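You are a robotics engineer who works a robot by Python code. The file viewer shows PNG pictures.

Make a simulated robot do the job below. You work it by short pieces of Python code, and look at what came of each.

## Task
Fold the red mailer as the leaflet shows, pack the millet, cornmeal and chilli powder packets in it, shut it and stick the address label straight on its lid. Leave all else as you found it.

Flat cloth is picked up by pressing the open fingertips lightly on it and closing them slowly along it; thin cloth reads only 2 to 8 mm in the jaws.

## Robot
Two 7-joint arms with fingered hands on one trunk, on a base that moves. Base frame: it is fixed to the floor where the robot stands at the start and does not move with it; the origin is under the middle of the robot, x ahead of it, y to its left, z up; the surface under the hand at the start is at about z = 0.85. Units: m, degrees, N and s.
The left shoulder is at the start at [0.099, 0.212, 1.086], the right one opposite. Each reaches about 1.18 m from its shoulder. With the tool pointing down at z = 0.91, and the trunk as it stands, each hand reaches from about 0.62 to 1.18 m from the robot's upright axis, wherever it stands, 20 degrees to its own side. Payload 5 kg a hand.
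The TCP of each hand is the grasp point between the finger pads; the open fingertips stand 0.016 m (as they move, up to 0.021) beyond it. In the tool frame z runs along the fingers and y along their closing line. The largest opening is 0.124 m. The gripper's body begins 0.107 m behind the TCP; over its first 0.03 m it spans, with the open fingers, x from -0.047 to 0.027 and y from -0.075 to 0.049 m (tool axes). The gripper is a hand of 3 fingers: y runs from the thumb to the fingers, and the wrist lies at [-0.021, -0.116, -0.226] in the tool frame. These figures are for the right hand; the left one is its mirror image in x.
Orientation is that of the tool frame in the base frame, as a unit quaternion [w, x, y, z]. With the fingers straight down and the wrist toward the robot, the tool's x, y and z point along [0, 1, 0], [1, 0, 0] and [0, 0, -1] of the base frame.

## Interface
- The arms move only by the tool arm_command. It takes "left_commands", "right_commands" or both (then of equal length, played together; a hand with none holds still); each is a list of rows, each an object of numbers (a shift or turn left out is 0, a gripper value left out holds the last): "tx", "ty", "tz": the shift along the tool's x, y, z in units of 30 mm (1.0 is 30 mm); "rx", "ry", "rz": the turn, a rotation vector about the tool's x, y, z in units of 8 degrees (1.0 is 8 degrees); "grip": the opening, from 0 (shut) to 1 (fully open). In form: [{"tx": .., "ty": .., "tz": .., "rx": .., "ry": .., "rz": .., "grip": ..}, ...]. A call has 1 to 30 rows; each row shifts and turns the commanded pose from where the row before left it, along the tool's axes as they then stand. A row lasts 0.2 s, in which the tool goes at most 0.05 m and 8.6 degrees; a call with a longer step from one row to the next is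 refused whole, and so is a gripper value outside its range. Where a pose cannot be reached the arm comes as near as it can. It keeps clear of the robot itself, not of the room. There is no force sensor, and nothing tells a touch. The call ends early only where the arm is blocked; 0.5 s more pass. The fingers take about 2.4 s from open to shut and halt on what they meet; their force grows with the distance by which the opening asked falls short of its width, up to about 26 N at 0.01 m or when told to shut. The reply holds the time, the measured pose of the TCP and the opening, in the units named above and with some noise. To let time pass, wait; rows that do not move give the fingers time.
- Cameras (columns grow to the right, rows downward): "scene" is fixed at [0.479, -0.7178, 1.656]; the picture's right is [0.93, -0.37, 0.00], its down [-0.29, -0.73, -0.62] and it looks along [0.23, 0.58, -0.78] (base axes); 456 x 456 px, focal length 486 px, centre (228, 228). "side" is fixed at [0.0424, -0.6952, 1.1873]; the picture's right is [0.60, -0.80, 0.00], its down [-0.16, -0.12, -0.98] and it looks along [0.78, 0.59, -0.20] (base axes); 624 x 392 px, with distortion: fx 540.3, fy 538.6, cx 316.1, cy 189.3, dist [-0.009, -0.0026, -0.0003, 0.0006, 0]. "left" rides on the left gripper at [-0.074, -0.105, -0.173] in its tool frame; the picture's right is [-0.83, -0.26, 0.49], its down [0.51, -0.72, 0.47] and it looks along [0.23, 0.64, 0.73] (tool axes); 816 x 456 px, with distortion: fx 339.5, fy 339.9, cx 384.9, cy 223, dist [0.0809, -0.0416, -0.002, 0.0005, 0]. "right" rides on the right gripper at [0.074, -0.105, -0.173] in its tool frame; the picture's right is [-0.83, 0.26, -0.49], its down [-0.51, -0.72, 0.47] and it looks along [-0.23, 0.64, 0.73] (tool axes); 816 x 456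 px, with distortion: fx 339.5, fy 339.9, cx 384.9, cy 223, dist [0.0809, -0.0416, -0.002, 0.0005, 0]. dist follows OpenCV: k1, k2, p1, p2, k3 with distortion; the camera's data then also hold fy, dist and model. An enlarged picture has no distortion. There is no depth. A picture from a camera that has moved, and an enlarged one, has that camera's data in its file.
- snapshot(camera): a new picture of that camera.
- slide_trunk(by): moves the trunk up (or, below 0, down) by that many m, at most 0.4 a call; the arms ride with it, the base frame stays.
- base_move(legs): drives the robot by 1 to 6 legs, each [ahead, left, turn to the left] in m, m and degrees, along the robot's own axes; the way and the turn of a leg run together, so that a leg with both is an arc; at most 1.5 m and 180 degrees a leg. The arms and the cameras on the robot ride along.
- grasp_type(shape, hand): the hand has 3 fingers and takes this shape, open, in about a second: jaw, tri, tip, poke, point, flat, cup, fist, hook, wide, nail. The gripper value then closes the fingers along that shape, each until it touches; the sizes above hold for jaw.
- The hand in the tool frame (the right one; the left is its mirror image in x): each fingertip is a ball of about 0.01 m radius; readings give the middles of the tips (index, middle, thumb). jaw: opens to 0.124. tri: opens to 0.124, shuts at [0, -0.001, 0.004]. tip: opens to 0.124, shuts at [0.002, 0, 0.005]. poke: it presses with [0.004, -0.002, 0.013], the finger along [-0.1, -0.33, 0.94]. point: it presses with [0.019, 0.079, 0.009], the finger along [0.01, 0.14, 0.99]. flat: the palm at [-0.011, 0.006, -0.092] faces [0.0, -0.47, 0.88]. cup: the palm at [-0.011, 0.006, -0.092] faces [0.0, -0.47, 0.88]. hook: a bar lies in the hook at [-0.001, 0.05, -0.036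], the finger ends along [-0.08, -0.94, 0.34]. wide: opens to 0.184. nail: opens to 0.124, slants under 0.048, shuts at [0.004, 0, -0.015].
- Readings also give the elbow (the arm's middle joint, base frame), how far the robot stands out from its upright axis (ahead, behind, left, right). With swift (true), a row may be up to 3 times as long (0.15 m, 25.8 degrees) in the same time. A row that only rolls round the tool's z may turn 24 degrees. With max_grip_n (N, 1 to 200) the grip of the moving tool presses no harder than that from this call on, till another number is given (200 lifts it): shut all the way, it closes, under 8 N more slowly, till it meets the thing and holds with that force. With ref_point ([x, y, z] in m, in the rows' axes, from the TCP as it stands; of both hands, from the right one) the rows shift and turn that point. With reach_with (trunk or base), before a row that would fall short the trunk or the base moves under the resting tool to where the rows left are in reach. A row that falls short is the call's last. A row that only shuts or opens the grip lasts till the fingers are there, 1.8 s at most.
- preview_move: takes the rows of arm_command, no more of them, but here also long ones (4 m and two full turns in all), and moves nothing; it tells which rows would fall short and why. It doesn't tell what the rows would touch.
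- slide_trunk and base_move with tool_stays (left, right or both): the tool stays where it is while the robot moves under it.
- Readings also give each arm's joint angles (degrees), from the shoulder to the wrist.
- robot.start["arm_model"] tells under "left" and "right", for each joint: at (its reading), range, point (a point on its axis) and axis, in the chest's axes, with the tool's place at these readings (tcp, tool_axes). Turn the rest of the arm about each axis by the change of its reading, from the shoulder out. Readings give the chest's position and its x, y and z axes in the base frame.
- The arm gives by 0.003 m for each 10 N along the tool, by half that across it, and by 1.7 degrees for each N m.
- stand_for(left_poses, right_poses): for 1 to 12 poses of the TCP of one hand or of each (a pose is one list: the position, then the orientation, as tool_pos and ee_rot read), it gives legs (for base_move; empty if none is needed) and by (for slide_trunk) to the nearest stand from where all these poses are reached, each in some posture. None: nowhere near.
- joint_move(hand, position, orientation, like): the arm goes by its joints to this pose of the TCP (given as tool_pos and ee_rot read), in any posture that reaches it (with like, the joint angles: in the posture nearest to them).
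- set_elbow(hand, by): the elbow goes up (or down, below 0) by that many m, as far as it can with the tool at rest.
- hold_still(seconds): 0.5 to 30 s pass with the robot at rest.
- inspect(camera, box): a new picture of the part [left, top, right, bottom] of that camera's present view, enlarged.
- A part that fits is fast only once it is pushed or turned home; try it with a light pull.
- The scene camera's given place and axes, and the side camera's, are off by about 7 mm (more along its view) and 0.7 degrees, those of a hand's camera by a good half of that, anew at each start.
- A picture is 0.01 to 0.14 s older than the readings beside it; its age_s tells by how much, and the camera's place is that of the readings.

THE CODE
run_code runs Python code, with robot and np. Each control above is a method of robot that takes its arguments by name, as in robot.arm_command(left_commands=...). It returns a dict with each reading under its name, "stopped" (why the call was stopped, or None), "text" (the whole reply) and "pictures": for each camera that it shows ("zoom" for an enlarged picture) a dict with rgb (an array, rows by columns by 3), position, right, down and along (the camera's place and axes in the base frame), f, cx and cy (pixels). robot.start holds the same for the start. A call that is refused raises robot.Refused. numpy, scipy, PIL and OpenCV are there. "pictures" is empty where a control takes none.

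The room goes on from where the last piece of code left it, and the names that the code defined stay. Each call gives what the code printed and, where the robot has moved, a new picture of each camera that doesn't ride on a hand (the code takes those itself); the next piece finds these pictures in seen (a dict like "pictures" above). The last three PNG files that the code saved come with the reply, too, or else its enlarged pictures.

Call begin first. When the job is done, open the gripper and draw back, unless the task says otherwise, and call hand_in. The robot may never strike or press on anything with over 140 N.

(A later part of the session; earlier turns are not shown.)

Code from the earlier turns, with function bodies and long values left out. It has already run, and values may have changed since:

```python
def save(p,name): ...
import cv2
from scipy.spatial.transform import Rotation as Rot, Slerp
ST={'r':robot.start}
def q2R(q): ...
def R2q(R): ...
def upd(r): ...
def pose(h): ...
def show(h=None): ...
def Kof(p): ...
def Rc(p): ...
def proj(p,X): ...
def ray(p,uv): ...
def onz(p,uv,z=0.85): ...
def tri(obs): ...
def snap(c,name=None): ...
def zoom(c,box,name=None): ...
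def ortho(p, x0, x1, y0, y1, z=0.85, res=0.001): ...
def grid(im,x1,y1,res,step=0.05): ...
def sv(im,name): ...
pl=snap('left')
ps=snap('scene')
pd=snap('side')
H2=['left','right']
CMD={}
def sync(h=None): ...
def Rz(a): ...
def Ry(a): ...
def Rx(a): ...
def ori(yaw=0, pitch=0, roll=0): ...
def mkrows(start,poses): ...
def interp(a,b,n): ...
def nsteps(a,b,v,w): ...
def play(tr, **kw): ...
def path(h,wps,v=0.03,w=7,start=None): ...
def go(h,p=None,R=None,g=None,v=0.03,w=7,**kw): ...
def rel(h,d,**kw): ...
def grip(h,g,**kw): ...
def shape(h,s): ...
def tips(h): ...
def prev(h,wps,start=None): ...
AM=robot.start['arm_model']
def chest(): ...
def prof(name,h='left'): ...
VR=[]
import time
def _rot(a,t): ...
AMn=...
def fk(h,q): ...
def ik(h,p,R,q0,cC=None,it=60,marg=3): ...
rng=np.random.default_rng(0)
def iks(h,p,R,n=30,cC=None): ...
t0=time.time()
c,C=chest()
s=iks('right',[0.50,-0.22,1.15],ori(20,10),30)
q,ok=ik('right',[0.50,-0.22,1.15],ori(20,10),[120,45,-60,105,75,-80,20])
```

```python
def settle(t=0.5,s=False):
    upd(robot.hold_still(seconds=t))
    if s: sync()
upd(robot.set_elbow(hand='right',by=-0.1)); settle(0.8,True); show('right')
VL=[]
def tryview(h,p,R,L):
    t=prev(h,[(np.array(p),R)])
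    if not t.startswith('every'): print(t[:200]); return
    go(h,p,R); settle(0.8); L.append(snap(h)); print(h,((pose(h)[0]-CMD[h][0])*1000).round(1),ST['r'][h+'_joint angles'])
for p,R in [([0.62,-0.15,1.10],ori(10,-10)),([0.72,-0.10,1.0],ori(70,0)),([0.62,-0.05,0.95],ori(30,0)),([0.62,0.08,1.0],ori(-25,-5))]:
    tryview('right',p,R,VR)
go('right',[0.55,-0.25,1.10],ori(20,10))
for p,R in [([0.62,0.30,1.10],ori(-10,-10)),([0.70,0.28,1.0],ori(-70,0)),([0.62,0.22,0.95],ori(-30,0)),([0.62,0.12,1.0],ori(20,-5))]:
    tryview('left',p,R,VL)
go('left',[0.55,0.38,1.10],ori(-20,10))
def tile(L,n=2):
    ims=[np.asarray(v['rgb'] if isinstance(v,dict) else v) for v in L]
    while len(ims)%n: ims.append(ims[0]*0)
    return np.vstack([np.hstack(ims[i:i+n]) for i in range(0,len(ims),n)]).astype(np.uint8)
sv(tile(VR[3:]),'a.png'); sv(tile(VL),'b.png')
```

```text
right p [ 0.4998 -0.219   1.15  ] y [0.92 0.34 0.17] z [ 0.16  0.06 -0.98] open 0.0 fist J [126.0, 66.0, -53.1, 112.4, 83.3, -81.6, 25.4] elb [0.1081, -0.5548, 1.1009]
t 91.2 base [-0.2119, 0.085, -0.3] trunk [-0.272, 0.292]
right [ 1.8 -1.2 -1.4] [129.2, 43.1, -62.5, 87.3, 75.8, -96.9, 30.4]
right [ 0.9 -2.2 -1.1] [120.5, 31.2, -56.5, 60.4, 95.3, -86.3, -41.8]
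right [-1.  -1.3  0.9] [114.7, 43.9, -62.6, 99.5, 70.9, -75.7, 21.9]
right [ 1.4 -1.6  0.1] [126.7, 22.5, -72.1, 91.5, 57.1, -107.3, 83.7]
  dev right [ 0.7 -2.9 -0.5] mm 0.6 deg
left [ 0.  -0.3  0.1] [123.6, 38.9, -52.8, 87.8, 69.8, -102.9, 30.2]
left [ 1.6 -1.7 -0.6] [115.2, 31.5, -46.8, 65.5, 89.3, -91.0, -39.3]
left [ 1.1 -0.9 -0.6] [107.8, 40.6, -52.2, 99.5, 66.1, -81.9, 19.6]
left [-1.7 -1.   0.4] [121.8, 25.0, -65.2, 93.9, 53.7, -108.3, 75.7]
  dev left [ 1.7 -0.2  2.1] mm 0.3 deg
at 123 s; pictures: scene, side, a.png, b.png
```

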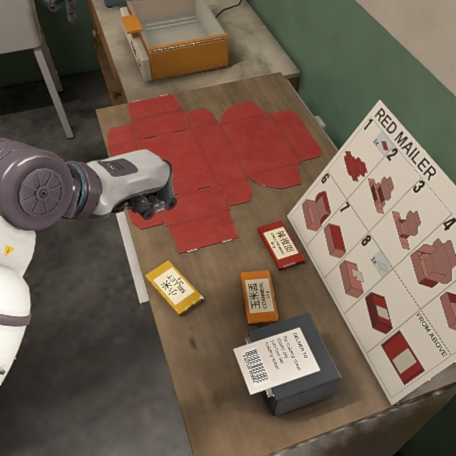

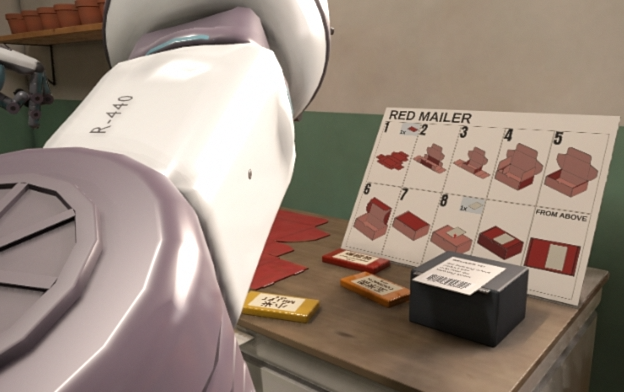

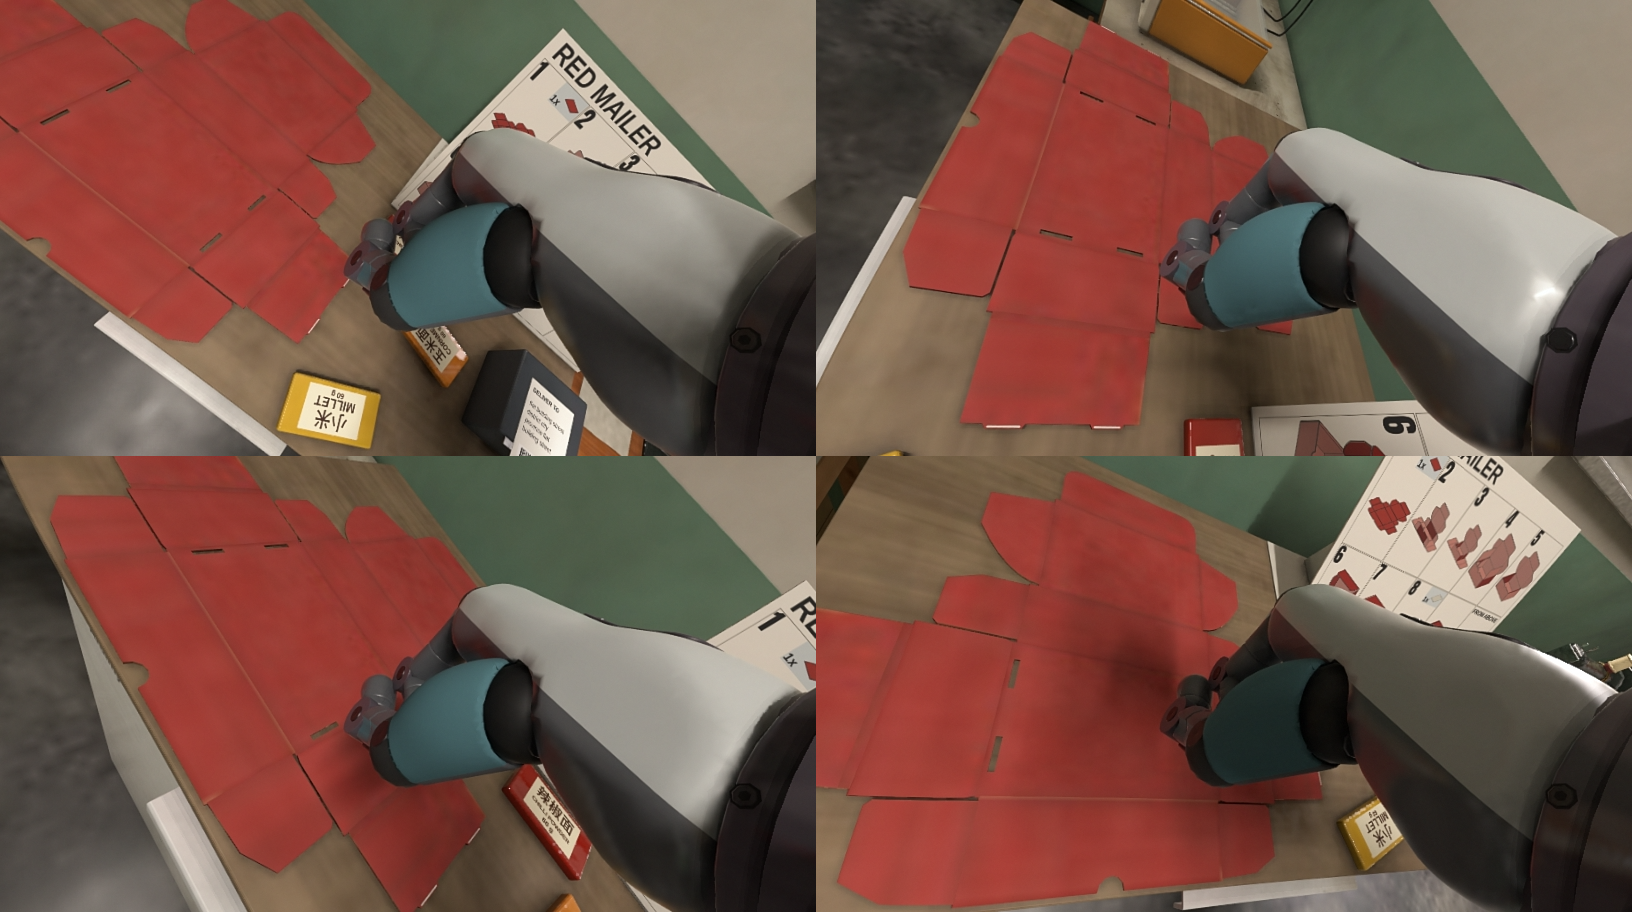

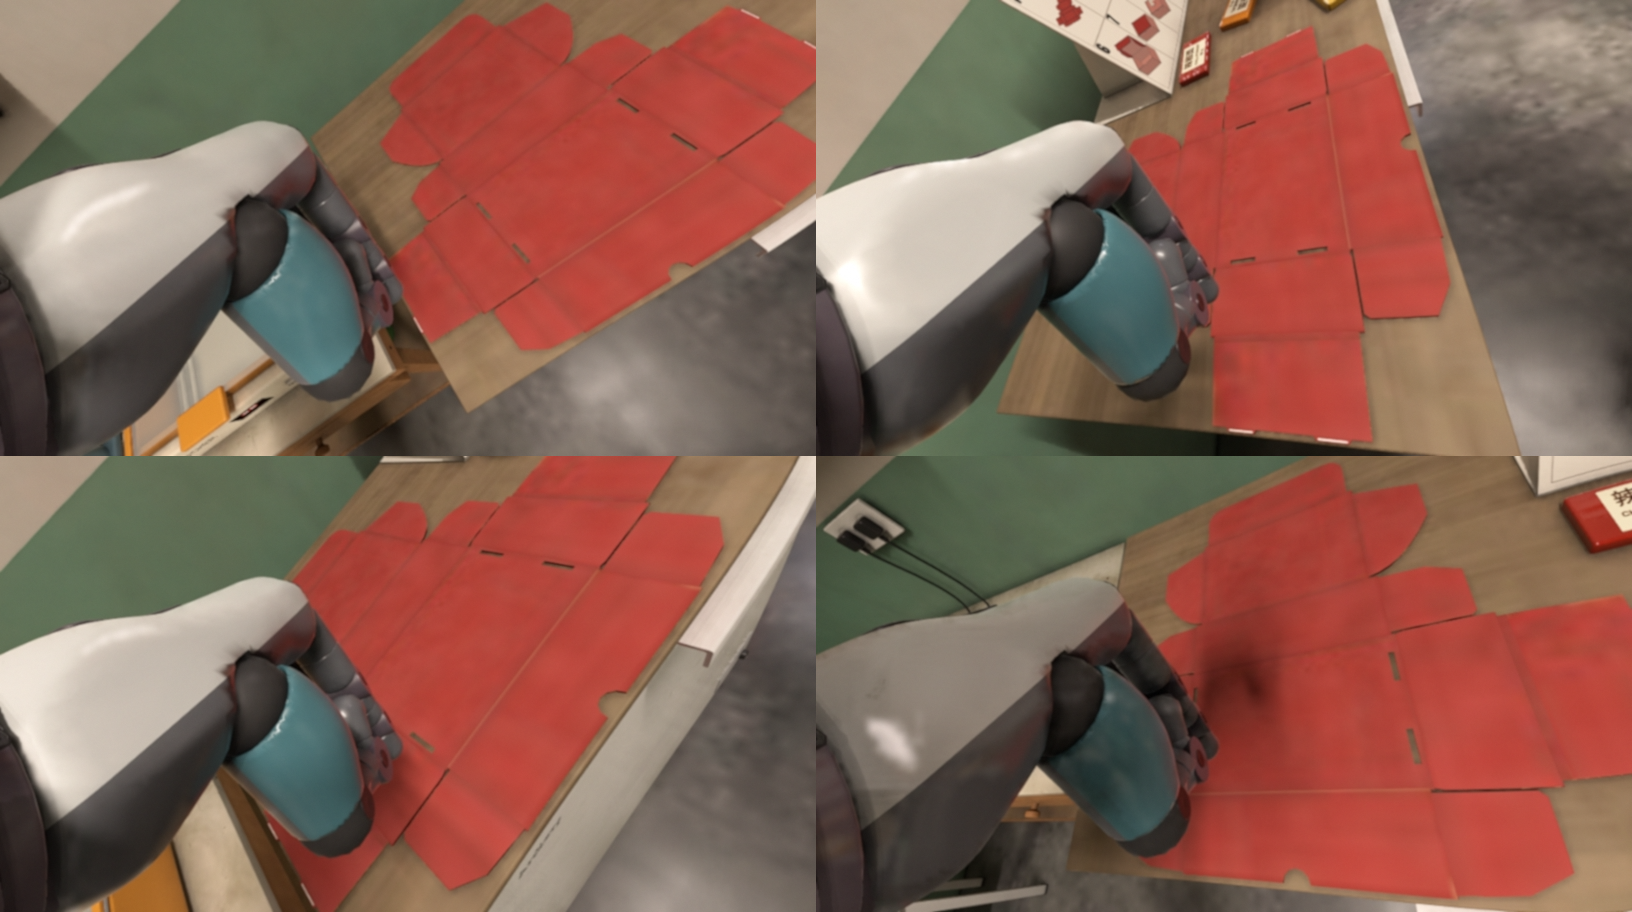

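```python
from scipy.optimize import least_squares
CAL={c:np.zeros(6) for c in ['left','right','scene','side']}
def cal(p,c,x=None):
    x=CAL[c] if x is None else x
    raw=p.get('raw',p); M=Rc(raw); q=dict(raw); q['raw']=raw; q['cam']=c
    q['position']=np.array(raw['position'])+M.T@x[:3]
    M2=Rot.from_rotvec(x[3:]).as_matrix()@M
    q['right'],q['down'],q['along']=M2; return q
def redness(im):
    im=im.astype(np.float32); return ((im[...,0]-im[...,1])/(im[...,0]+im[...,1]+10)).astype(np.float32)
def patch(p,xy,half,z,res=0.0005):
    return ortho(p,xy[0]-half,xy[0]+half,xy[1]-half,xy[1]+half,z,res)
def o2w(u,v): return (1.08-v*0.0006,0.40-u*0.0006)
feat=[o2w(*a) for a in [(342,593),(336,717),(685,608),(679,731),(500,890),(790,880),(750,900),(790,798),(937,788),(810,794),(232,447),(235,528),(280,425),(805,468),(803,550),(700,432),(352,415),(262,235),(797,260),(395,92),(680,100),(370,195),(692,208),(820,560),(212,533)]]
views=[('right',v) for v in VR]+[('left',v) for v in VL]
ps2=seen['scene']; 
views+=[('left',pl),('side',pd)]
ps_clear=None
ZB=0.852
def collect(views,ref,feat,win):
    obs=[]
    for j,f in enumerate(feat):
        T=redness(patch(cal(ref[1],ref[0]),f,0.02,ZB))
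        for i,(c,v) in enumerate(views):
            vc=cal(v,c); raw=patch(vc,f,0.02+win,ZB)
            if (raw.sum(2)==0).mean()>0.02: continue
            m=cv2.matchTemplate(redness(raw),T,cv2.TM_CCOEFF_NORMED); _,mx,_,loc=cv2.minMaxLoc(m)
            if mx<0.9 or min(loc)==0 or max(loc)>=m.shape[0]-1: continue
            d=np.array([-(loc[1]*0.0005-win),-(loc[0]*0.0005-win)])
            obs.append((i,j,proj(vc,[f[0]+d[0],f[1]+d[1],ZB])[0],mx))
    return obs
def solve(views,feat,obs):
    cams=list(CAL); n=len(feat)
    def res(x):
        X=np.c_[x[25:].reshape(n,2),np.full(n,x[24])]; out=[]
        for i,(c,v) in enumerate(views):
            o=[a for a in obs if a[0]==i]
            if not o: continue
            vc=cal(v,c,x[6*cams.index(c):6*cams.index(c)+6])
            out.append(((proj(vc,X[[a[1] for a in o]])-np.array([a[2] for a in o]))/1.0).ravel())
        for k,c in enumerate(cams):
            s=0.6 if c in H2 else 1
            out.append(x[6*k:6*k+3]/(0.005*s)); out.append(x[6*k+3:6*k+6]/(0.008*s))
        out.append((x[25:]-np.array(feat).ravel())/0.05)
        return np.concatenate(out)
    x0=np.r_[np.concatenate([CAL[c] for c in cams]),ZB,np.array(feat).ravel()]
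    s=least_squares(res,x0,loss='soft_l1',x_scale=0.001); x=s.x
    print('rms',np.sqrt(np.mean(s.fun[:2*len(obs)]**2)),len(obs),'z',x[24])
    for k,c in enumerate(cams): CAL[c]=x[6*k:6*k+6]; print(c,(CAL[c][:3]*1000).round(1),np.degrees(CAL[c][3:]).round(2))
    return x[24],x[25:].reshape(n,2)
views+=[('scene',ps),('scene',ps2)]
for it,win in enumerate([0.016,0.006]):
    obs=collect(views,('right',VR[0]),feat,win); print([sum(a[0]==i for a in obs) for i in range(len(views))])
    ZB,feat=solve(views,feat,obs)
```

```text
[24, 17, 15, 21, 15, 14, 18, 18, 13, 13, 15, 16, 0, 14, 21]
rms 1.2864582272348173 234 z 0.8648986265979033
left [-3.2 -1.4 -3.6] [-0.09 -0.6  -0.03]
right [ 1.3 -3.  -5.3] [ 0.04 -0.12 -0.13]
scene [ 1.4 -2.4  0.7] [ 0.06 -0.29  0.17]
side [-0. -0.  0.] [0. 0. 0.]
[24, 17, 17, 22, 15, 14, 18, 19, 13, 14, 15, 13, 0, 14, 21]
rms 0.5212857232221949 236 z 0.8646129240331307
left [-2.6 -1.  -2.8] [-0.13 -0.61  0.01]
right [ 1.1 -2.6 -4.7] [ 0.02 -0.12 -0.12]
scene [ 2.4 -2.2  1.3] [ 0.06 -0.24  0.17]
side [-0.  0. -0.] [-0.  0.  0.]
at 123 s; pictures: none, as the robot has not moved
```

```python
print(np.array(feat)[:5])
shape('left','jaw'); grip('left',0.5)
go('left',[0.69,0.13,0.93],ori(-30)); settle(0.6)
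go('left',[0.69,0.13,0.888],ori(-30),v=0.01); settle(0.6)
base=np.array(ST['r']['left_fingertips']); print(base)
for z in np.arange(0.887,0.862,-0.001):
    go('left',[0.69,0.13,z]); settle(0.5)
    T=tips('left'); d=np.array(ST['r']['left_fingertips'])-base
    print(round(z,4),pose('left')[0],T[:,2],(d[:,1:]*1000).round(1).ravel())
    if np.abs(d).max()>0.003 or pose('left')[0][2]-z>0.004: break
go('left',[0.69,0.13,0.90],v=0.01)
```

```text
[[ 0.7244  0.1921]
 [ 0.651   0.1958]
 [ 0.7139 -0.0111]
 [ 0.6408 -0.0074]
 [ 0.5475  0.0983]]
[[-0.0083  0.0411  0.0055]
 [ 0.0153  0.0406  0.0057]
 [ 0.0001 -0.0416  0.0038]]
0.887 [0.6903 0.1296 0.8876] [0.8822 0.8819 0.8838] [0. 0. 0. 0. 0. 0.]
0.886 [0.6911 0.1298 0.8862] [0.8808 0.8805 0.8824] [0. 0. 0. 0. 0. 0.]
0.885 [0.6905 0.1301 0.8848] [0.8794 0.8791 0.881 ] [0. 0. 0. 0. 0. 0.]
0.884 [0.69   0.1292 0.8841] [0.8787 0.8784 0.8803] [0. 0. 0. 0. 0. 0.]
0.883 [0.691  0.1293 0.8843] [0.8789 0.8786 0.8805] [0. 0. 0. 0. 0. 0.]
0.882 [0.6901 0.1294 0.883 ] [0.8776 0.8773 0.8792] [0. 0. 0. 0. 0. 0.]
0.881 [0.6902 0.1295 0.8807] [0.8753 0.875  0.8769] [0. 0. 0. 0. 0. 0.]
0.88 [0.6902 0.1295 0.8802] [0.8753 0.8745 0.8763] [-1.5 -0.5  0.   0.   0.   0. ]
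0.879 [0.6902 0.1294 0.8802] [0.8768 0.8745 0.8763] [-0.1 -2.   0.   0.   0.   0. ]
0.878 [0.6902 0.1294 0.8802] [0.8768 0.8745 0.8763] [-0.1 -2.   0.   0.   0.   0. ]
  dev left [ 0.5 -0.5  4.2] mm 0.5 deg
0.877 [0.6905 0.1295 0.8812] [0.8778 0.8767 0.8774] [-0.1 -2.  -0.2 -1.2  0.   0. ]
at 142 s; pictures: scene, side
```

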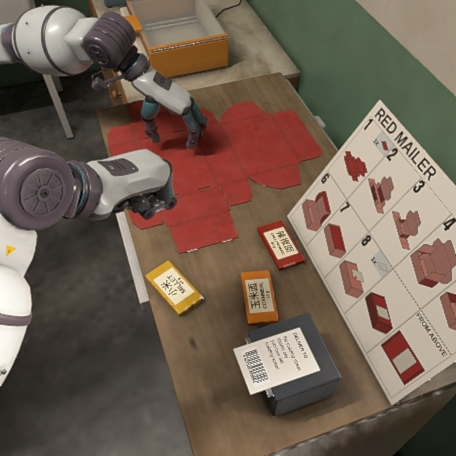

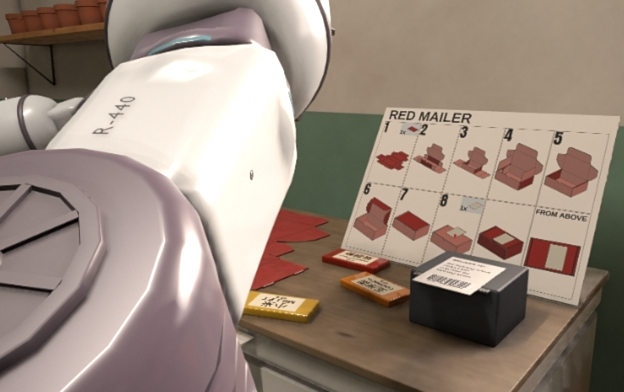

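```python
def solve2(views,feat,obs,z0=0.866):
    cams=list(CAL); n=len(feat)
    def res(x):
        X=np.c_[x[25:].reshape(n,2),np.full(n,x[24])]; out=[]
        for i,(c,v) in enumerate(views):
            o=[a for a in obs if a[0]==i]
            if not o: continue
            vc=cal(v,c,x[6*cams.index(c):6*cams.index(c)+6])
            out.append(((proj(vc,X[[a[1] for a in o]])-np.array([a[2] for a in o]))/1.0).ravel())
        for k,c in enumerate(cams):
            s=0.6 if c in H2 else 1
            out.append(x[6*k:6*k+3]/(0.005*s)); out.append(x[6*k+3:6*k+6]/(0.008*s))
        out.append((x[25:]-np.array(feat).ravel())/0.05); out.append([(x[24]-z0)/0.0003])
        return np.concatenate(out)
    x0=np.r_[np.concatenate([CAL[c] for c in cams]),z0,np.array(feat).ravel()]
    s=least_squares(res,x0,loss='soft_l1',x_scale=0.001); x=s.x
    print('rms',np.sqrt(np.mean(s.fun[:2*len(obs)]**2)),len(obs),'z',x[24])
    for k,c in enumerate(cams): CAL[c]=x[6*k:6*k+6]; print(c,(CAL[c][:3]*1000).round(1),np.degrees(CAL[c][3:]).round(2))
    return x[24],x[25:].reshape(n,2)
obs=collect(views,('right',VR[0]),feat,0.012); print([sum(a[0]==i for a in obs) for i in range(len(views))])
ZB,feat=solve2(views,feat,obs)
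sl=feat[:4]; C0=sl.mean(0); d=(sl[0]+sl[1]-sl[2]-sl[3]); YAW0=np.degrees(np.arctan2(-d[0],d[1])); print(C0,YAW0,sl)
BOX=dict(c=np.array([C0[0],C0[1],ZB]),yaw=YAW0)
def B(u,v,w=0): return BOX['c']+Rz(BOX['yaw'])@np.array([u,v,w],float)
def Binv(X): return (np.array(X)-BOX['c'])@Rz(BOX['yaw'])
def orthoB(p,u0,u1,v0,v1,w=0,res=0.0005,step=0.02):
    us=np.arange(u1,u0,-res); vs=np.arange(v1,v0,-res)
    U,V=np.meshgrid(us,vs,indexing='ij'); P=BOX['c']+np.stack([U,V,np.full_like(U,w)],-1).reshape(-1,3)@Rz(BOX['yaw']).T
    uv=proj(p,P).reshape(len(us),len(vs),2).astype(np.float32)
    Xc=(P-np.array(p['position']))@Rc(p).T
    uv[((Xc[:,2]<0.01)|(np.hypot(Xc[:,0],Xc[:,1])>1.6*Xc[:,2])).reshape(len(us),len(vs))]=-10
    im=cv2.remap(np.asarray(p['rgb']).astype(np.uint8),uv[...,0],uv[...,1],cv2.INTER_CUBIC)
    return grid(im,u1,v1,res,step) if step else im
sv(orthoB(cal(VR[3],'right'),-0.16,0.36,-0.28,0.28),'a.png')
sv(orthoB(cal(VR[6],'right'),-0.16,0.36,-0.28,0.28),'b.png')
sv(orthoB(cal(VR[4],'right'),-0.16,0.16,-0.28,0.14,res=0.0003),'c.png')
```

```text
[24, 17, 16, 21, 16, 13, 18, 18, 14, 14, 15, 14, 0, 14, 21]
rms 0.7680597241008073 235 z 0.8659277274076598
left [-3.5 -1.7 -3.8] [-0.12 -0.62  0.01]
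right [ 2.  -3.5 -5.9] [ 0.05 -0.09 -0.11]
scene [ 2.1 -2.7  0.8] [ 0.04 -0.25  0.17]
side [ 0. -0. -0.] [0. 0. 0.]
[0.6836 0.0928] -3.0914412858487106 [[ 0.7259  0.1927]
 [ 0.6523  0.1965]
 [ 0.7148 -0.0109]
 [ 0.6415 -0.0071]]
at 142 s; pictures: a.png, b.png, c.png
```

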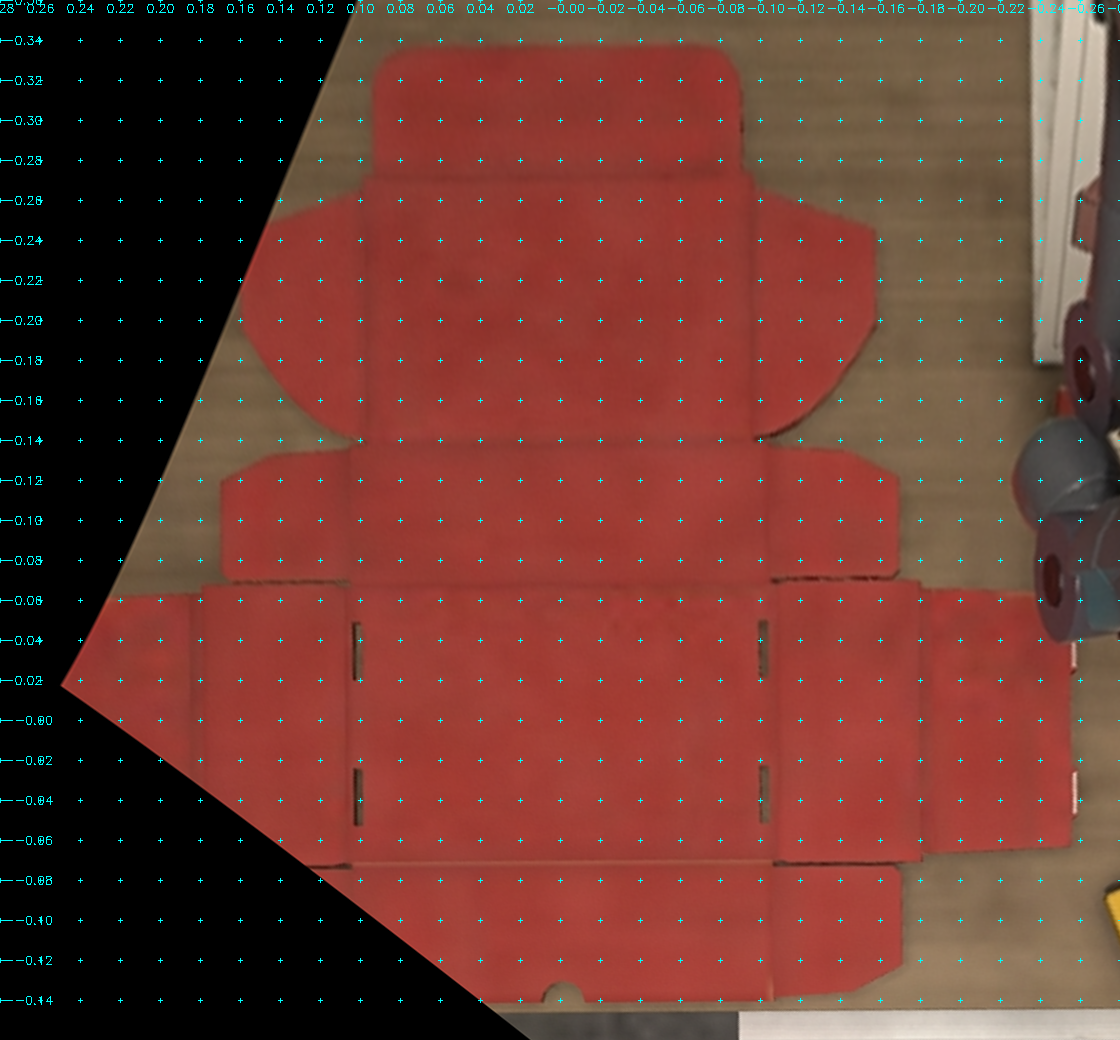

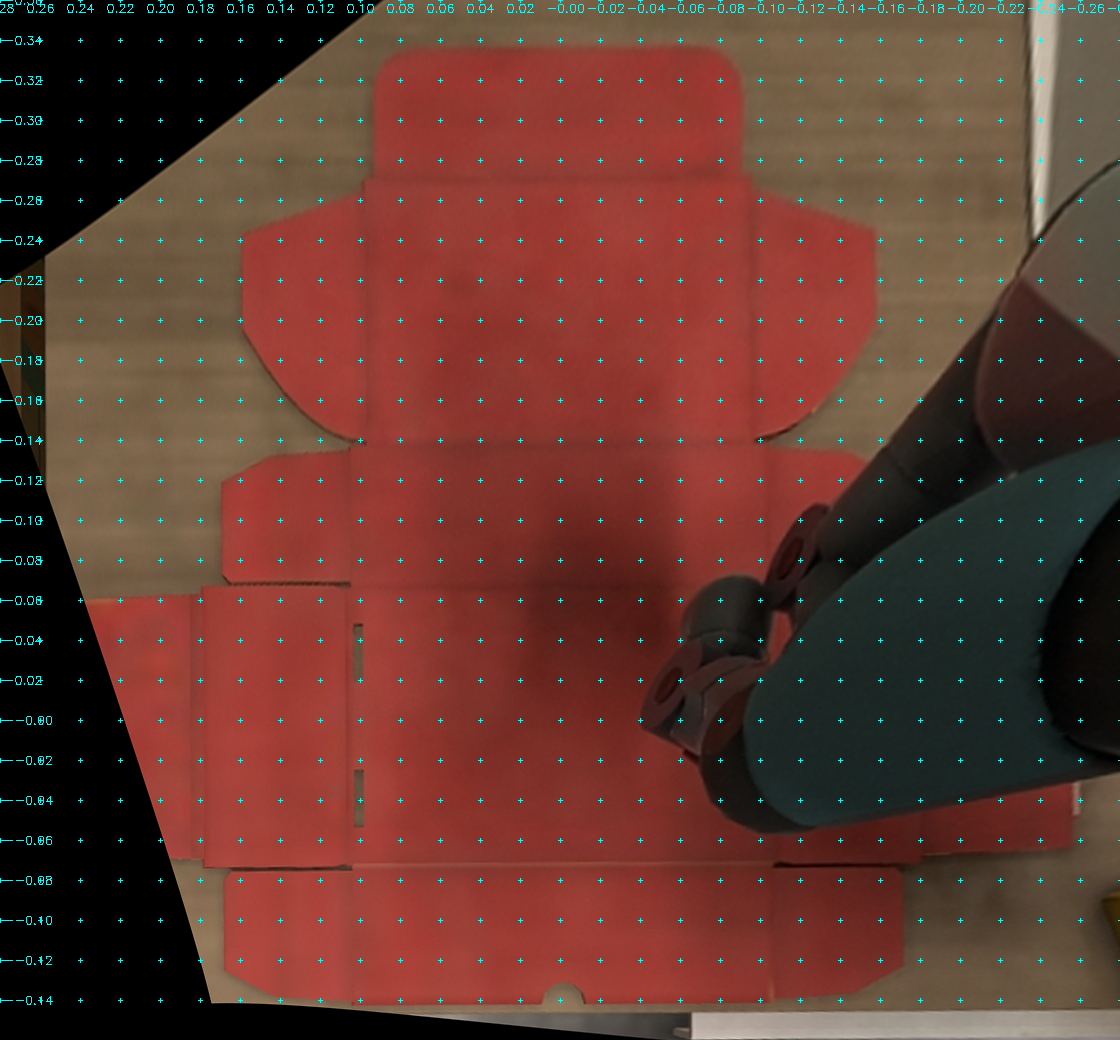

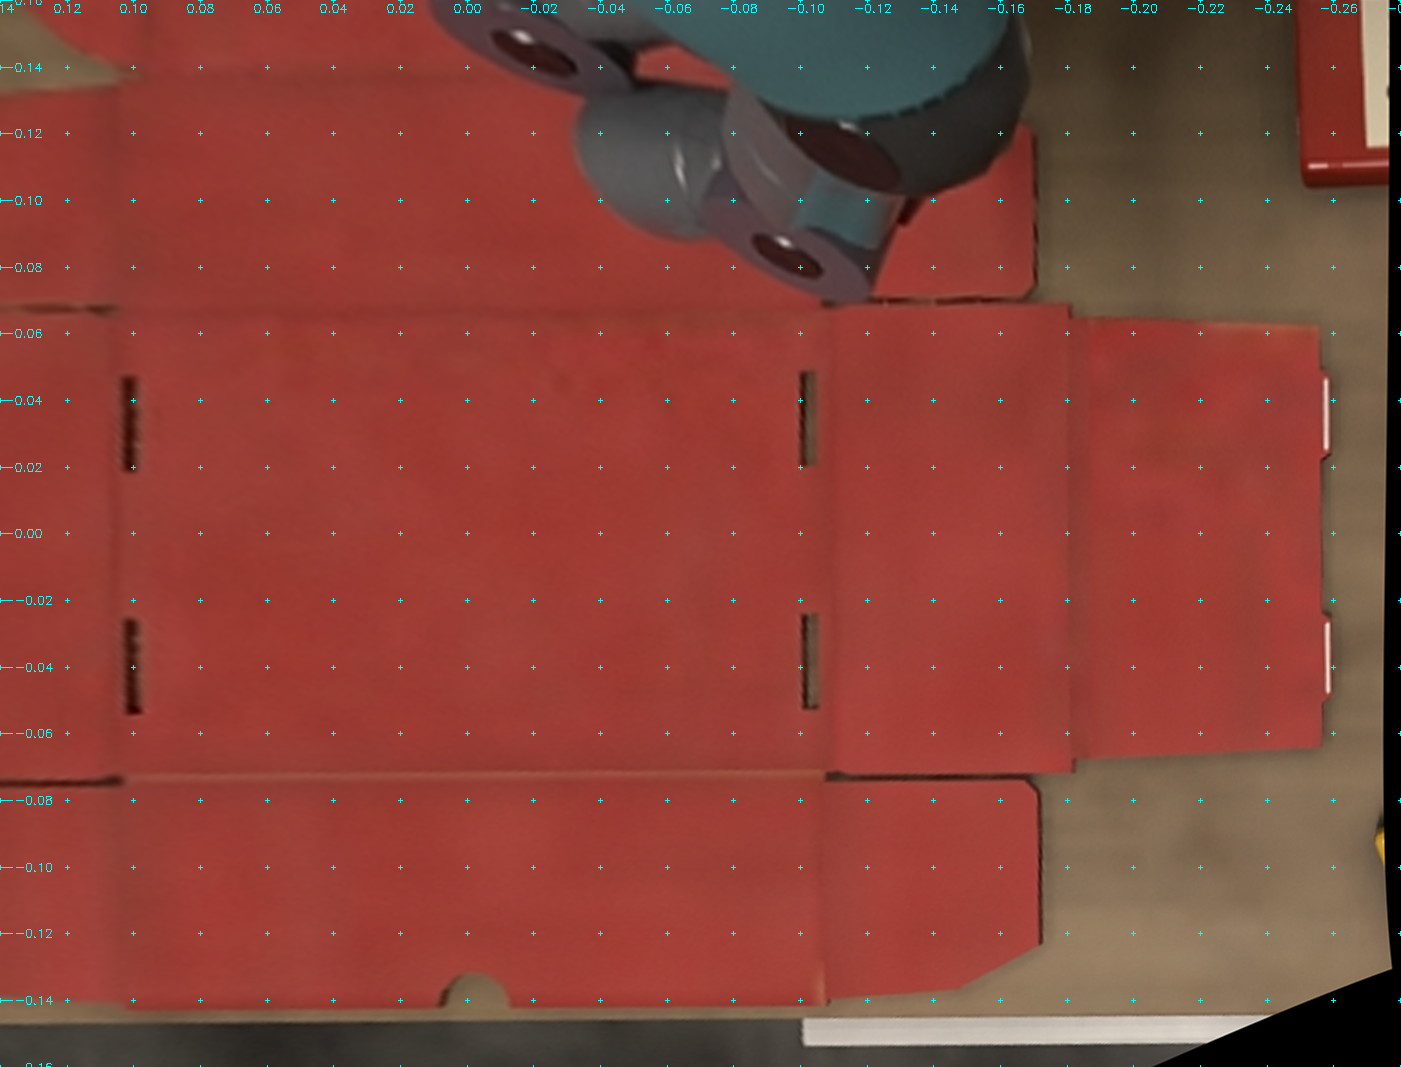

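```python
BOX['c']=B(-0.0015,-0.0005); BOX['yaw']+=0.35
BOX0=dict(c=BOX['c'].copy(),yaw=BOX['yaw'])
ANG=dict(F=0,FL=0,FR=0,K=0,KL=0,KR=0,LID=0,WL=0,WR=0,T=0,SL=0,SL2=0,SL3=0,SR=0,SR2=0,SR3=0)
def _T(R=np.eye(3),t=(0,0,0)):
    T=np.eye(4);T[:3,:3]=R;T[:3,3]=t;return T
# panel frames: a = away from hinge, b = along hinge, n = inner normal
def frames(A=None):
    A={**ANG,**(A or {})}; F={}
    def ch(par,pos,az,an): return par@_T(Rz(az),(pos[0],pos[1],0))@_T(Ry(-an))
    F['floor']=_T(Rz(BOX['yaw']),BOX['c'])
    F['F']=ch(F['floor'],(-0.0695,0),180,A['F']); F['K']=ch(F['floor'],(0.0695,0),0,A['K'])
    F['FL']=ch(F['F'],(0,-0.1045),-90,A['FL']); F['FR']=ch(F['F'],(0,0.1045),90,A['FR'])
    F['KL']=ch(F['K'],(0,0.1045),90,A['KL']); F['KR']=ch(F['K'],(0,-0.1045),-90,A['KR'])
    F['LID']=ch(F['K'],(0.0705,0),0,A['LID']); F['T']=ch(F['LID'],(0.133,0),0,A['T'])
    F['WL']=ch(F['LID'],(0,0.096),90,A['WL']); F['WR']=ch(F['LID'],(0,-0.096),-90,A['WR'])
    for s,n in [(1,'SL'),(-1,'SR')]:
        F[n]=ch(F['floor'],(0,s*0.107),s*90,A[n]); F[n+'2']=ch(F[n],(0.072,0),0,A[n+'2']); F[n+'3']=ch(F[n+'2'],(0.006,0),0,A[n+'3'])
    return F
ear=np.array([(0,0.002),(0.0655,0.002),(0.0655,0.052),(0.042,0.064),(0,0.067)])
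wing=np.array([(0,0.001),(0.021,0.008),(0.041,0.025),(0.0625,0.058),(0.0625,0.105),(0,0.127)])
rect=lambda a,b:np.array([(0,-b),(a,-b),(a,b),(0,b)])
m=np.array([1,-1])
POLY=dict(floor=np.array([(-0.0695,-0.107),(0.0695,-0.107),(0.0695,0.107),(-0.0695,0.107)]),F=rect(0.069,0.1045),K=rect(0.0705,0.1045),
 FL=ear,FR=ear*m,KL=ear*m,KR=ear,LID=rect(0.133,0.096),T=np.array([(0,-0.092),(0.052,-0.092),(0.062,-0.086),(0.066,-0.075),(0.066,0.075),(0.062,0.086),(0.052,0.092),(0,0.092)]),WL=wing*m,WR=wing,
 SL=rect(0.072,0.070),SR=rect(0.072,0.070),SL2=rect(0.006,0.066),SR2=rect(0.006,0.066),SL3=np.array([(0,-0.066),(0.07,-0.063),(0.07,0.063),(0,0.066)]))
POLY['SR3']=POLY['SL3']
def PP(n,a,b,c=0,A=None): return (frames(A)[n]@np.array([a,b,c,1.]))[:3]
def polys(A=None):
    F=frames(A); return {n:(np.c_[P,np.zeros(len(P)),np.ones(len(P))]@F[n].T)[:,:3] for n,P in POLY.items()}
def over(p,A=None,sc=1,only=None,crop=None,col=(0,255,255)):
    im=np.asarray(p['rgb']).astype(np.uint8).copy()
    if sc!=1: im=cv2.resize(im,None,fx=sc,fy=sc,interpolation=cv2.INTER_CUBIC)
    for n,P in polys(A).items():
        if only is not None and n not in only: continue
        Q=np.concatenate([np.linspace(P[i],P[(i+1)%len(P)],12) for i in range(len(P))])
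        Xc=(Q-np.array(p['position']))@Rc(p).T; ok=(Xc[:,2]>0.01)&(np.hypot(Xc[:,0],Xc[:,1])<1.5*Xc[:,2])
        uv=(proj(p,Q)+0.5)*sc-0.5
        for i in range(len(uv)-1):
            if ok[i] and ok[i+1] and i%2==0: cv2.line(im,tuple((uv[i]*16).astype(int).tolist()),tuple((uv[i+1]*16).astype(int).tolist()),col,1,cv2.LINE_AA,4)
    if crop: im=im[int(crop[1]*sc):int(crop[3]*sc),int(crop[0]*sc):int(crop[2]*sc)]
    return im
def S(c): return cal(snap(c),c)
def Z(c,box): return cal(zoom(c,box),c) if c in ('scene','side') and False else Zc(c,box)
def Zc(c,box):
    z=zoom(c,box); full=snap(c); fc=cal(full,c)
    D=Rc(fc).T@Rc(full); q=dict(z); q['position']=np.array(z['position'])+np.array(fc['position'])-np.array(full['position'])
    q['right'],q['down'],q['along']=(D@Rc(z).T).T; q['cam']=c; return q
def Zat(c,X,half=0.15):
    full=S(c); uv=proj(full,X)[0]; d=np.linalg.norm(np.array(X)-full['position']); r=half/d*full['f']; Hh,W=np.asarray(full['rgb']).shape[:2]
    rx,ry=r,r*Hh/W; u=np.clip(uv[0],rx,W-rx); v=np.clip(uv[1],ry,Hh-ry)
    return Zc(c,[max(0,u-rx),max(0,v-ry),min(W,u+rx),min(Hh,v+ry)])
def O(yaw=0,pitch=0,roll=0): return ori(yaw+BOX['yaw'],pitch,roll)
# slide
go('left',B(0.02,0.02,0.04),O(-60)); go('left',B(0.02,0.02,0.0125),v=0.008); settle(); print(tips('left'),pose('left')[0]-CMD['left'][0])
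go('left',B(-0.005,0.02,0.0125),v=0.004); settle(); print(tips('left'),pose('left')[0]-CMD['left'][0])
sv(over(S('right')),'a.png'); sv(over(S('left')),'b.png'); sv(over(cal(pd,'side'),sc=3,crop=[60,180,360,310]),'c.png')
```

```text
dev left [0.6 0.8 3.4] mm 0.3 deg
[[0.7152 0.0714 0.8772]
 [0.7369 0.0836 0.8763]
 [0.685  0.1501 0.879 ]] [0.0006 0.0008 0.0034]
  dev left [ 1.7 -1.3  1.8] mm 0.3 deg
[[0.6902 0.0715 0.875 ]
 [0.713  0.0827 0.8751]
 [0.6605 0.1475 0.8764]] [ 0.0016 -0.0013  0.0023]
at 148 s; pictures: scene, side, a.png, b.png, c.png
```

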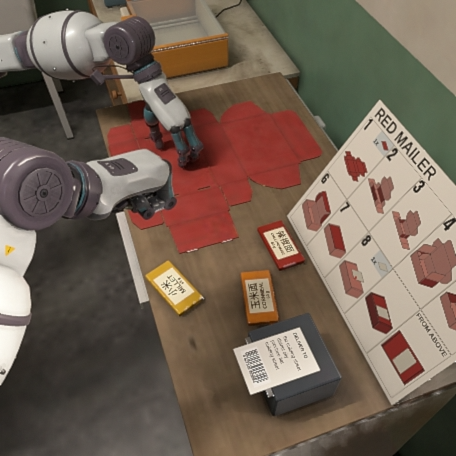

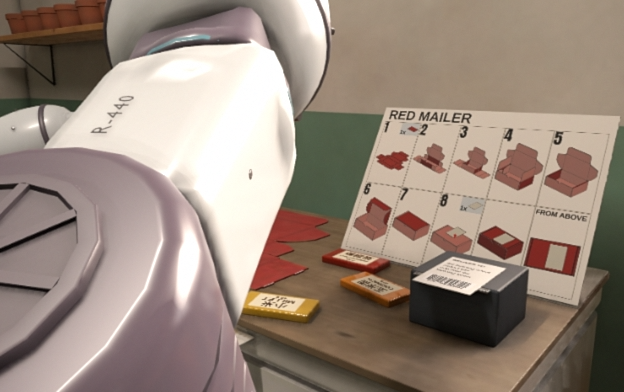

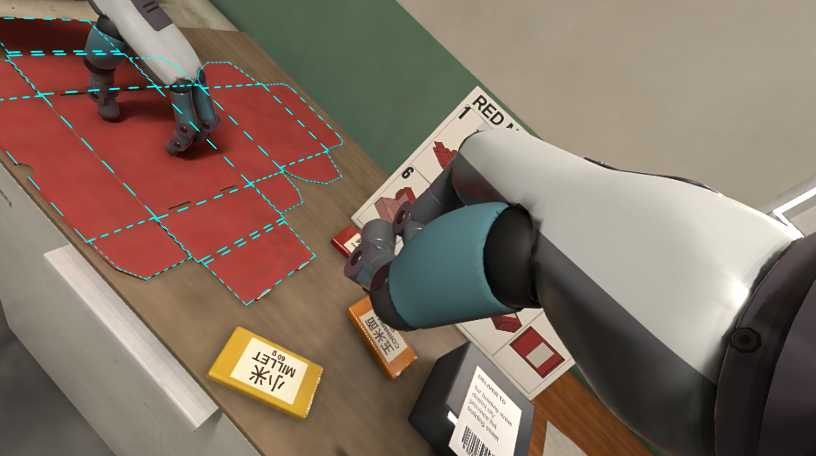

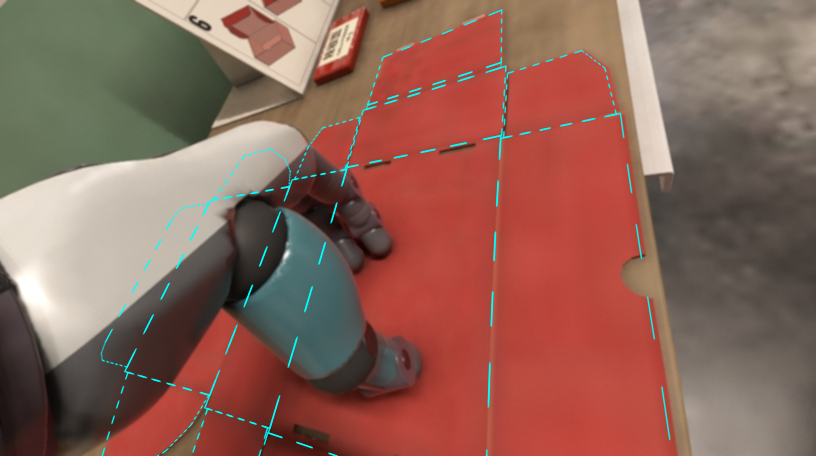

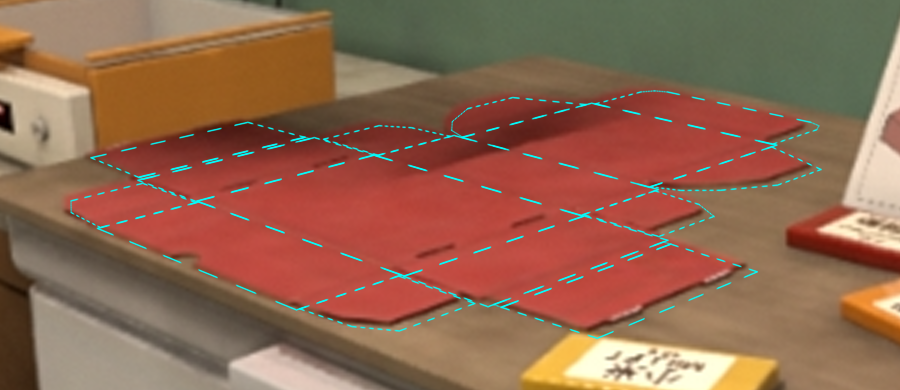

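```python
go('left',B(0.02,0.0,0.04),O(-75),g=1.0,v=0.01); grip('left',1.0); settle()
go('left',B(0.02,0.0,0.0115),v=0.008); settle(); print(tips('left'),pose('left')[0]-CMD['left'][0])
go('left',B(-0.005,0.0,0.0115),v=0.003); settle(); print(tips('left'),pose('left')[0]-CMD['left'][0])
sv(over(S('right')),'a.png'); sv(over(S('left')),'b.png')
```

```text
[[0.7101 0.0205 0.8761]
 [0.7318 0.0242 0.8757]
 [0.6858 0.1613 0.8769]] [-0.0002 -0.0001  0.0025]
[[0.6858 0.0219 0.8756]
 [0.7074 0.0265 0.8755]
 [0.6611 0.1626 0.8768]] [0.0003 0.0001 0.0022]
at 155 s; pictures: scene, side, a.png, b.png
```

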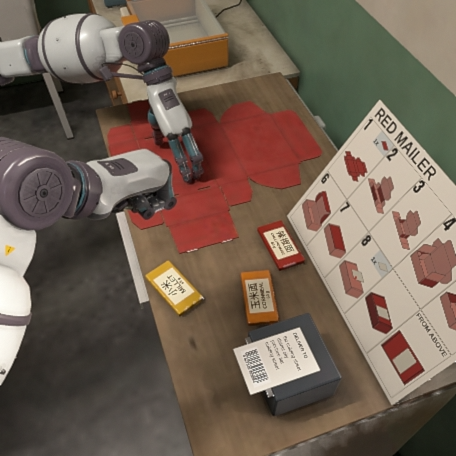

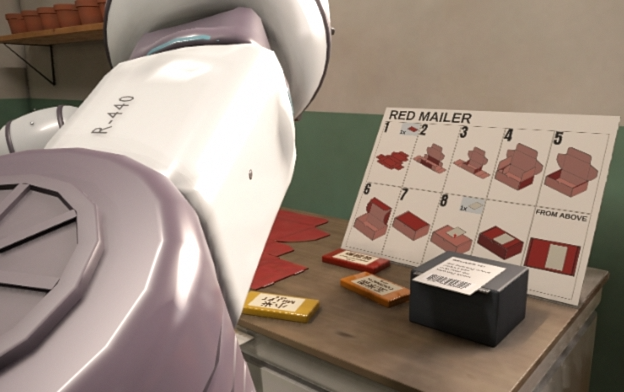

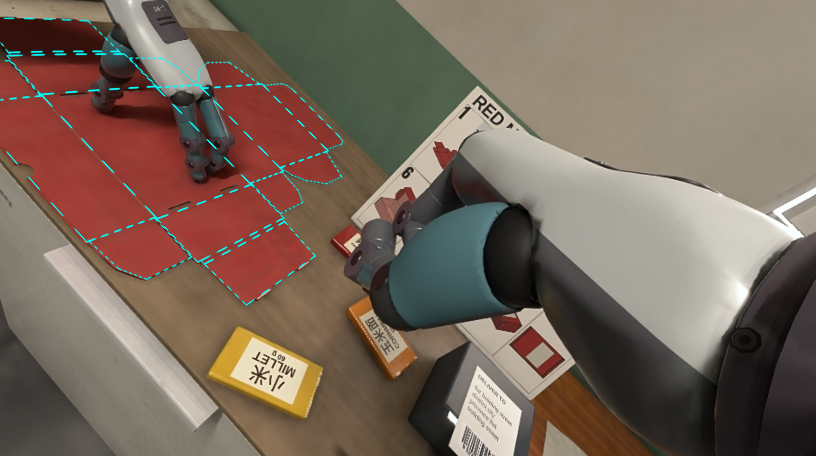

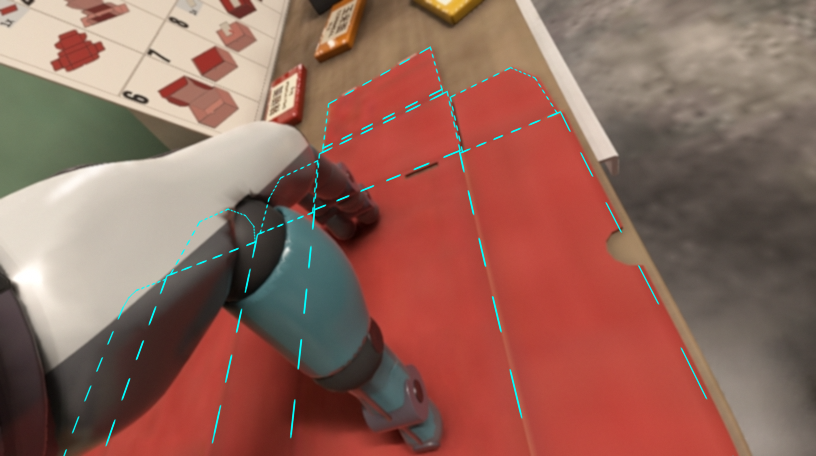

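```python
def tipoff(h,i): return np.array(ST['r'][h+'_fingertips'][i])
def at(X,R,off): return np.array(X)-R@np.array(off)
go('left',B(0.0,0.0,0.07),v=0.01); shape('left','flat'); settle(); print(ST['r']['left_fingertips'])
R=O(-30,5); off=tipoff('left',1)
go('left',at(B(0.03,0.0,0.04),R,off),R); 
go('left',at(B(0.03,0.0,0.006),R,off),v=0.006); settle(); print(tips('left'),pose('left')[0]-CMD['left'][0],ST['r']['left_fingertips'])
go('left',at(B(0.005,0.0,0.006),R,off),v=0.003); settle(); print(tips('left'),pose('left')[0]-CMD['left'][0],ST['r']['left_fingertips'])
sv(over(S('right')),'a.png'); sv(over(S('left')),'b.png')
```

```text
[[-0.0162, 0.1153, -0.0258], [0.0153, 0.1312, -0.0242], [-0.0505, 0.0686, -0.0567]]
  dev left [-0.1 -0.5  2.8] mm 0.2 deg
[[0.6814 0.0726 0.8752]
 [0.7119 0.0905 0.875 ]
 [0.6213 0.0696 0.9025]] [-0.0002 -0.0006  0.0028] [[-0.0162, 0.1153, -0.0258], [0.0153, 0.1312, -0.0242], [-0.0513, 0.069, -0.0572]]
[[0.6561 0.0725 0.8733]
 [0.6865 0.0908 0.8735]
 [0.5959 0.0699 0.901 ]] [-0.0006 -0.0015  0.0013] [[-0.0165, 0.1156, -0.0253], [0.0153, 0.1312, -0.0242], [-0.0513, 0.069, -0.0572]]
at 164 s; pictures: scene, side, a.png, b.png
```

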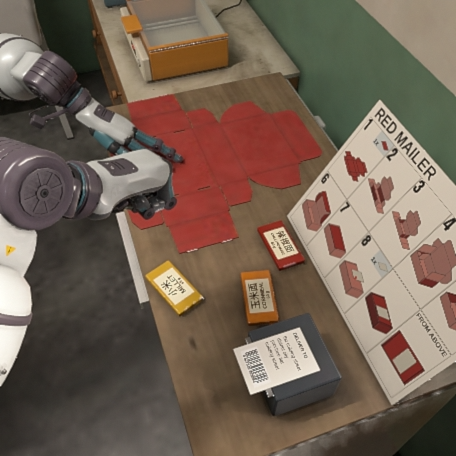

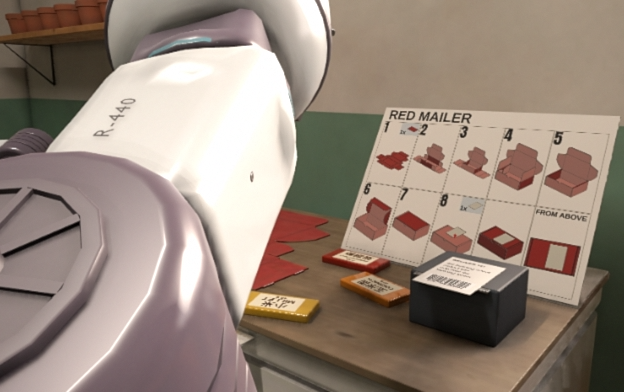

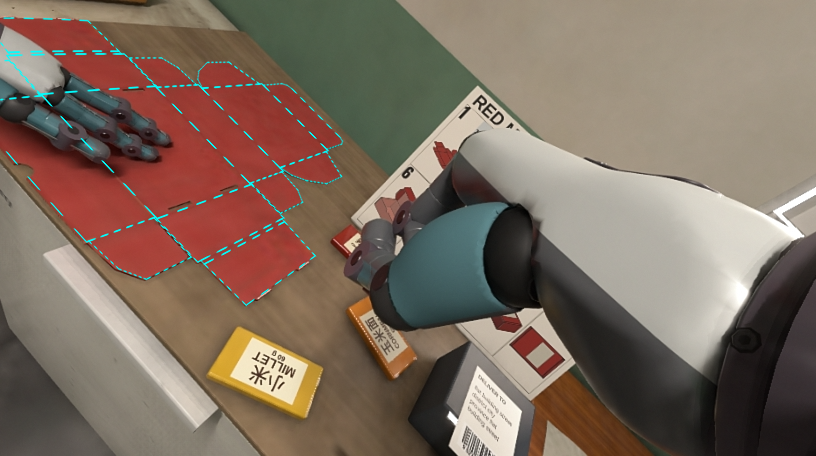

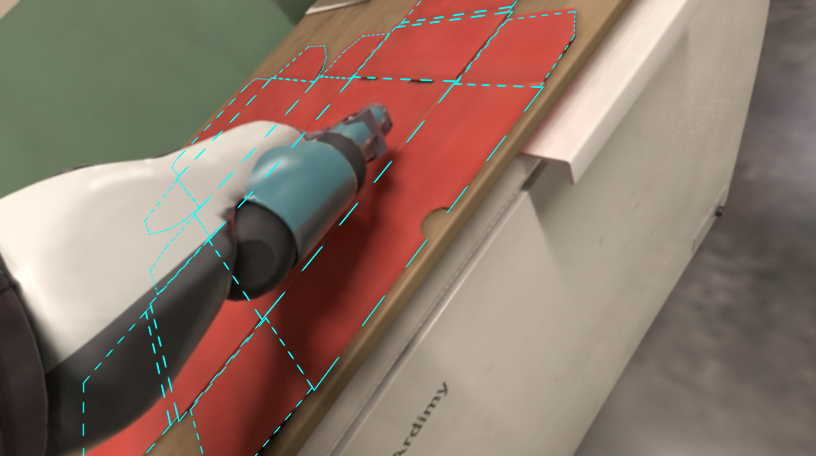

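```python
def go2(L=None,Rr=None,v=0.03,w=7,**kw):
    tr={}
    ts={h:(np.array(q[0],float) if q[0] is not None else CMD[h][0], q[1] if len(q)>1 and q[1] is not None else CMD[h][1]) for h,q in [('left',L),('right',Rr)] if q is not None}
    n=max(nsteps(CMD[h],t,v,w) for h,t in ts.items())
    return play({h:interp(CMD[h],t,n) for h,t in ts.items()},**kw)
def dev(h): return ((pose(h)[0]-CMD[h][0])*1000).round(1)
def tipsB(h): return Binv(tips(h)).round(4)
rel('left',[0,0,0.08]); shape('left','poke'); shape('right','poke'); settle(0.8)
print(ST['r']['left_fingertips'],ST['r']['right_fingertips'])
RL,RR=O(-10,15),O(10,15); oL,oR=tipoff('left',0),tipoff('right',0)
go2((at(B(0.085,0.215,0.07),RL,oL),RL),(at(B(0.085,-0.215,0.07),RR,oR),RR))
go2((at(B(0.082,0.215,0.018),RL,oL),RL),(at(B(0.082,-0.215,0.018),RR,oR),RR),v=0.012); settle()
for w in [0.012,0.010,0.008,0.007,0.006]:
    go2((at(B(0.082,0.215,w),RL,oL),RL),(at(B(0.082,-0.215,w),RR,oR),RR),v=0.004); settle()
    print(w,tipsB('left')[0],dev('left'),tipsB('right')[0],dev('right'))
show()
sv(over(S('right')),'a.png'); sv(over(S('left')),'b.png')
```

```text
dev left [-2.1 -1.5  0.9] mm 0.2 deg
[[-0.0041, 0.0014, 0.0037], [0.0131, -0.0047, -0.0574], [-0.0085, -0.0046, -0.0501]] [[0.0055, 0.0009, 0.004], [-0.0129, -0.003, -0.0573], [0.0081, -0.0048, -0.0491]]
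0.012 [0.0811 0.2156 0.0134] [-0.8  0.7  1.4] [ 0.0819 -0.2165  0.0116] [-0.2 -1.5 -0.5]
0.01 [0.0798 0.2149 0.0105] [-2.2 -0.   0.5] [ 0.0822 -0.2169  0.0092] [ 0.1 -1.9 -0.9]
0.008 [0.0804 0.2141 0.0089] [-1.6 -0.8  0.9] [ 0.0822 -0.2164  0.0068] [ 0.1 -1.4 -1.3]
  dev right [-0.6 -2.5 -1.6] mm 0.2 deg
0.007 [0.0807 0.2152 0.007 ] [-1.3  0.3 -0. ] [ 0.0813 -0.2177  0.0056] [-0.8 -2.7 -1.5]
0.006 [0.0821 0.2148 0.0067] [ 0.1 -0.2  0.7] [ 0.0835 -0.2153  0.0051] [ 1.5 -0.4 -1. ]
left p [0.773  0.3075 0.8758] y [ 0.94 -0.21  0.26] z [ 0.26 -0.06 -0.97] open 0.0002 poke J [105.7, 42.5, -60.0, 85.3, 50.4, -56.5, 28.4] elb [0.246, 0.5995, 0.9676]
right p [ 0.754  -0.1324  0.8746] y [0.96 0.12 0.26] z [ 0.26  0.03 -0.97] open 0.0 poke J [110.7, 45.0, -69.3, 90.0, 46.6, -57.4, 42.1] elb [0.2389, -0.4421, 0.9983]
t 179.2 base [-0.2119, 0.085, -0.3] trunk [-0.272, 0.292]
at 179 s; pictures: scene, side, a.png, b.png
```

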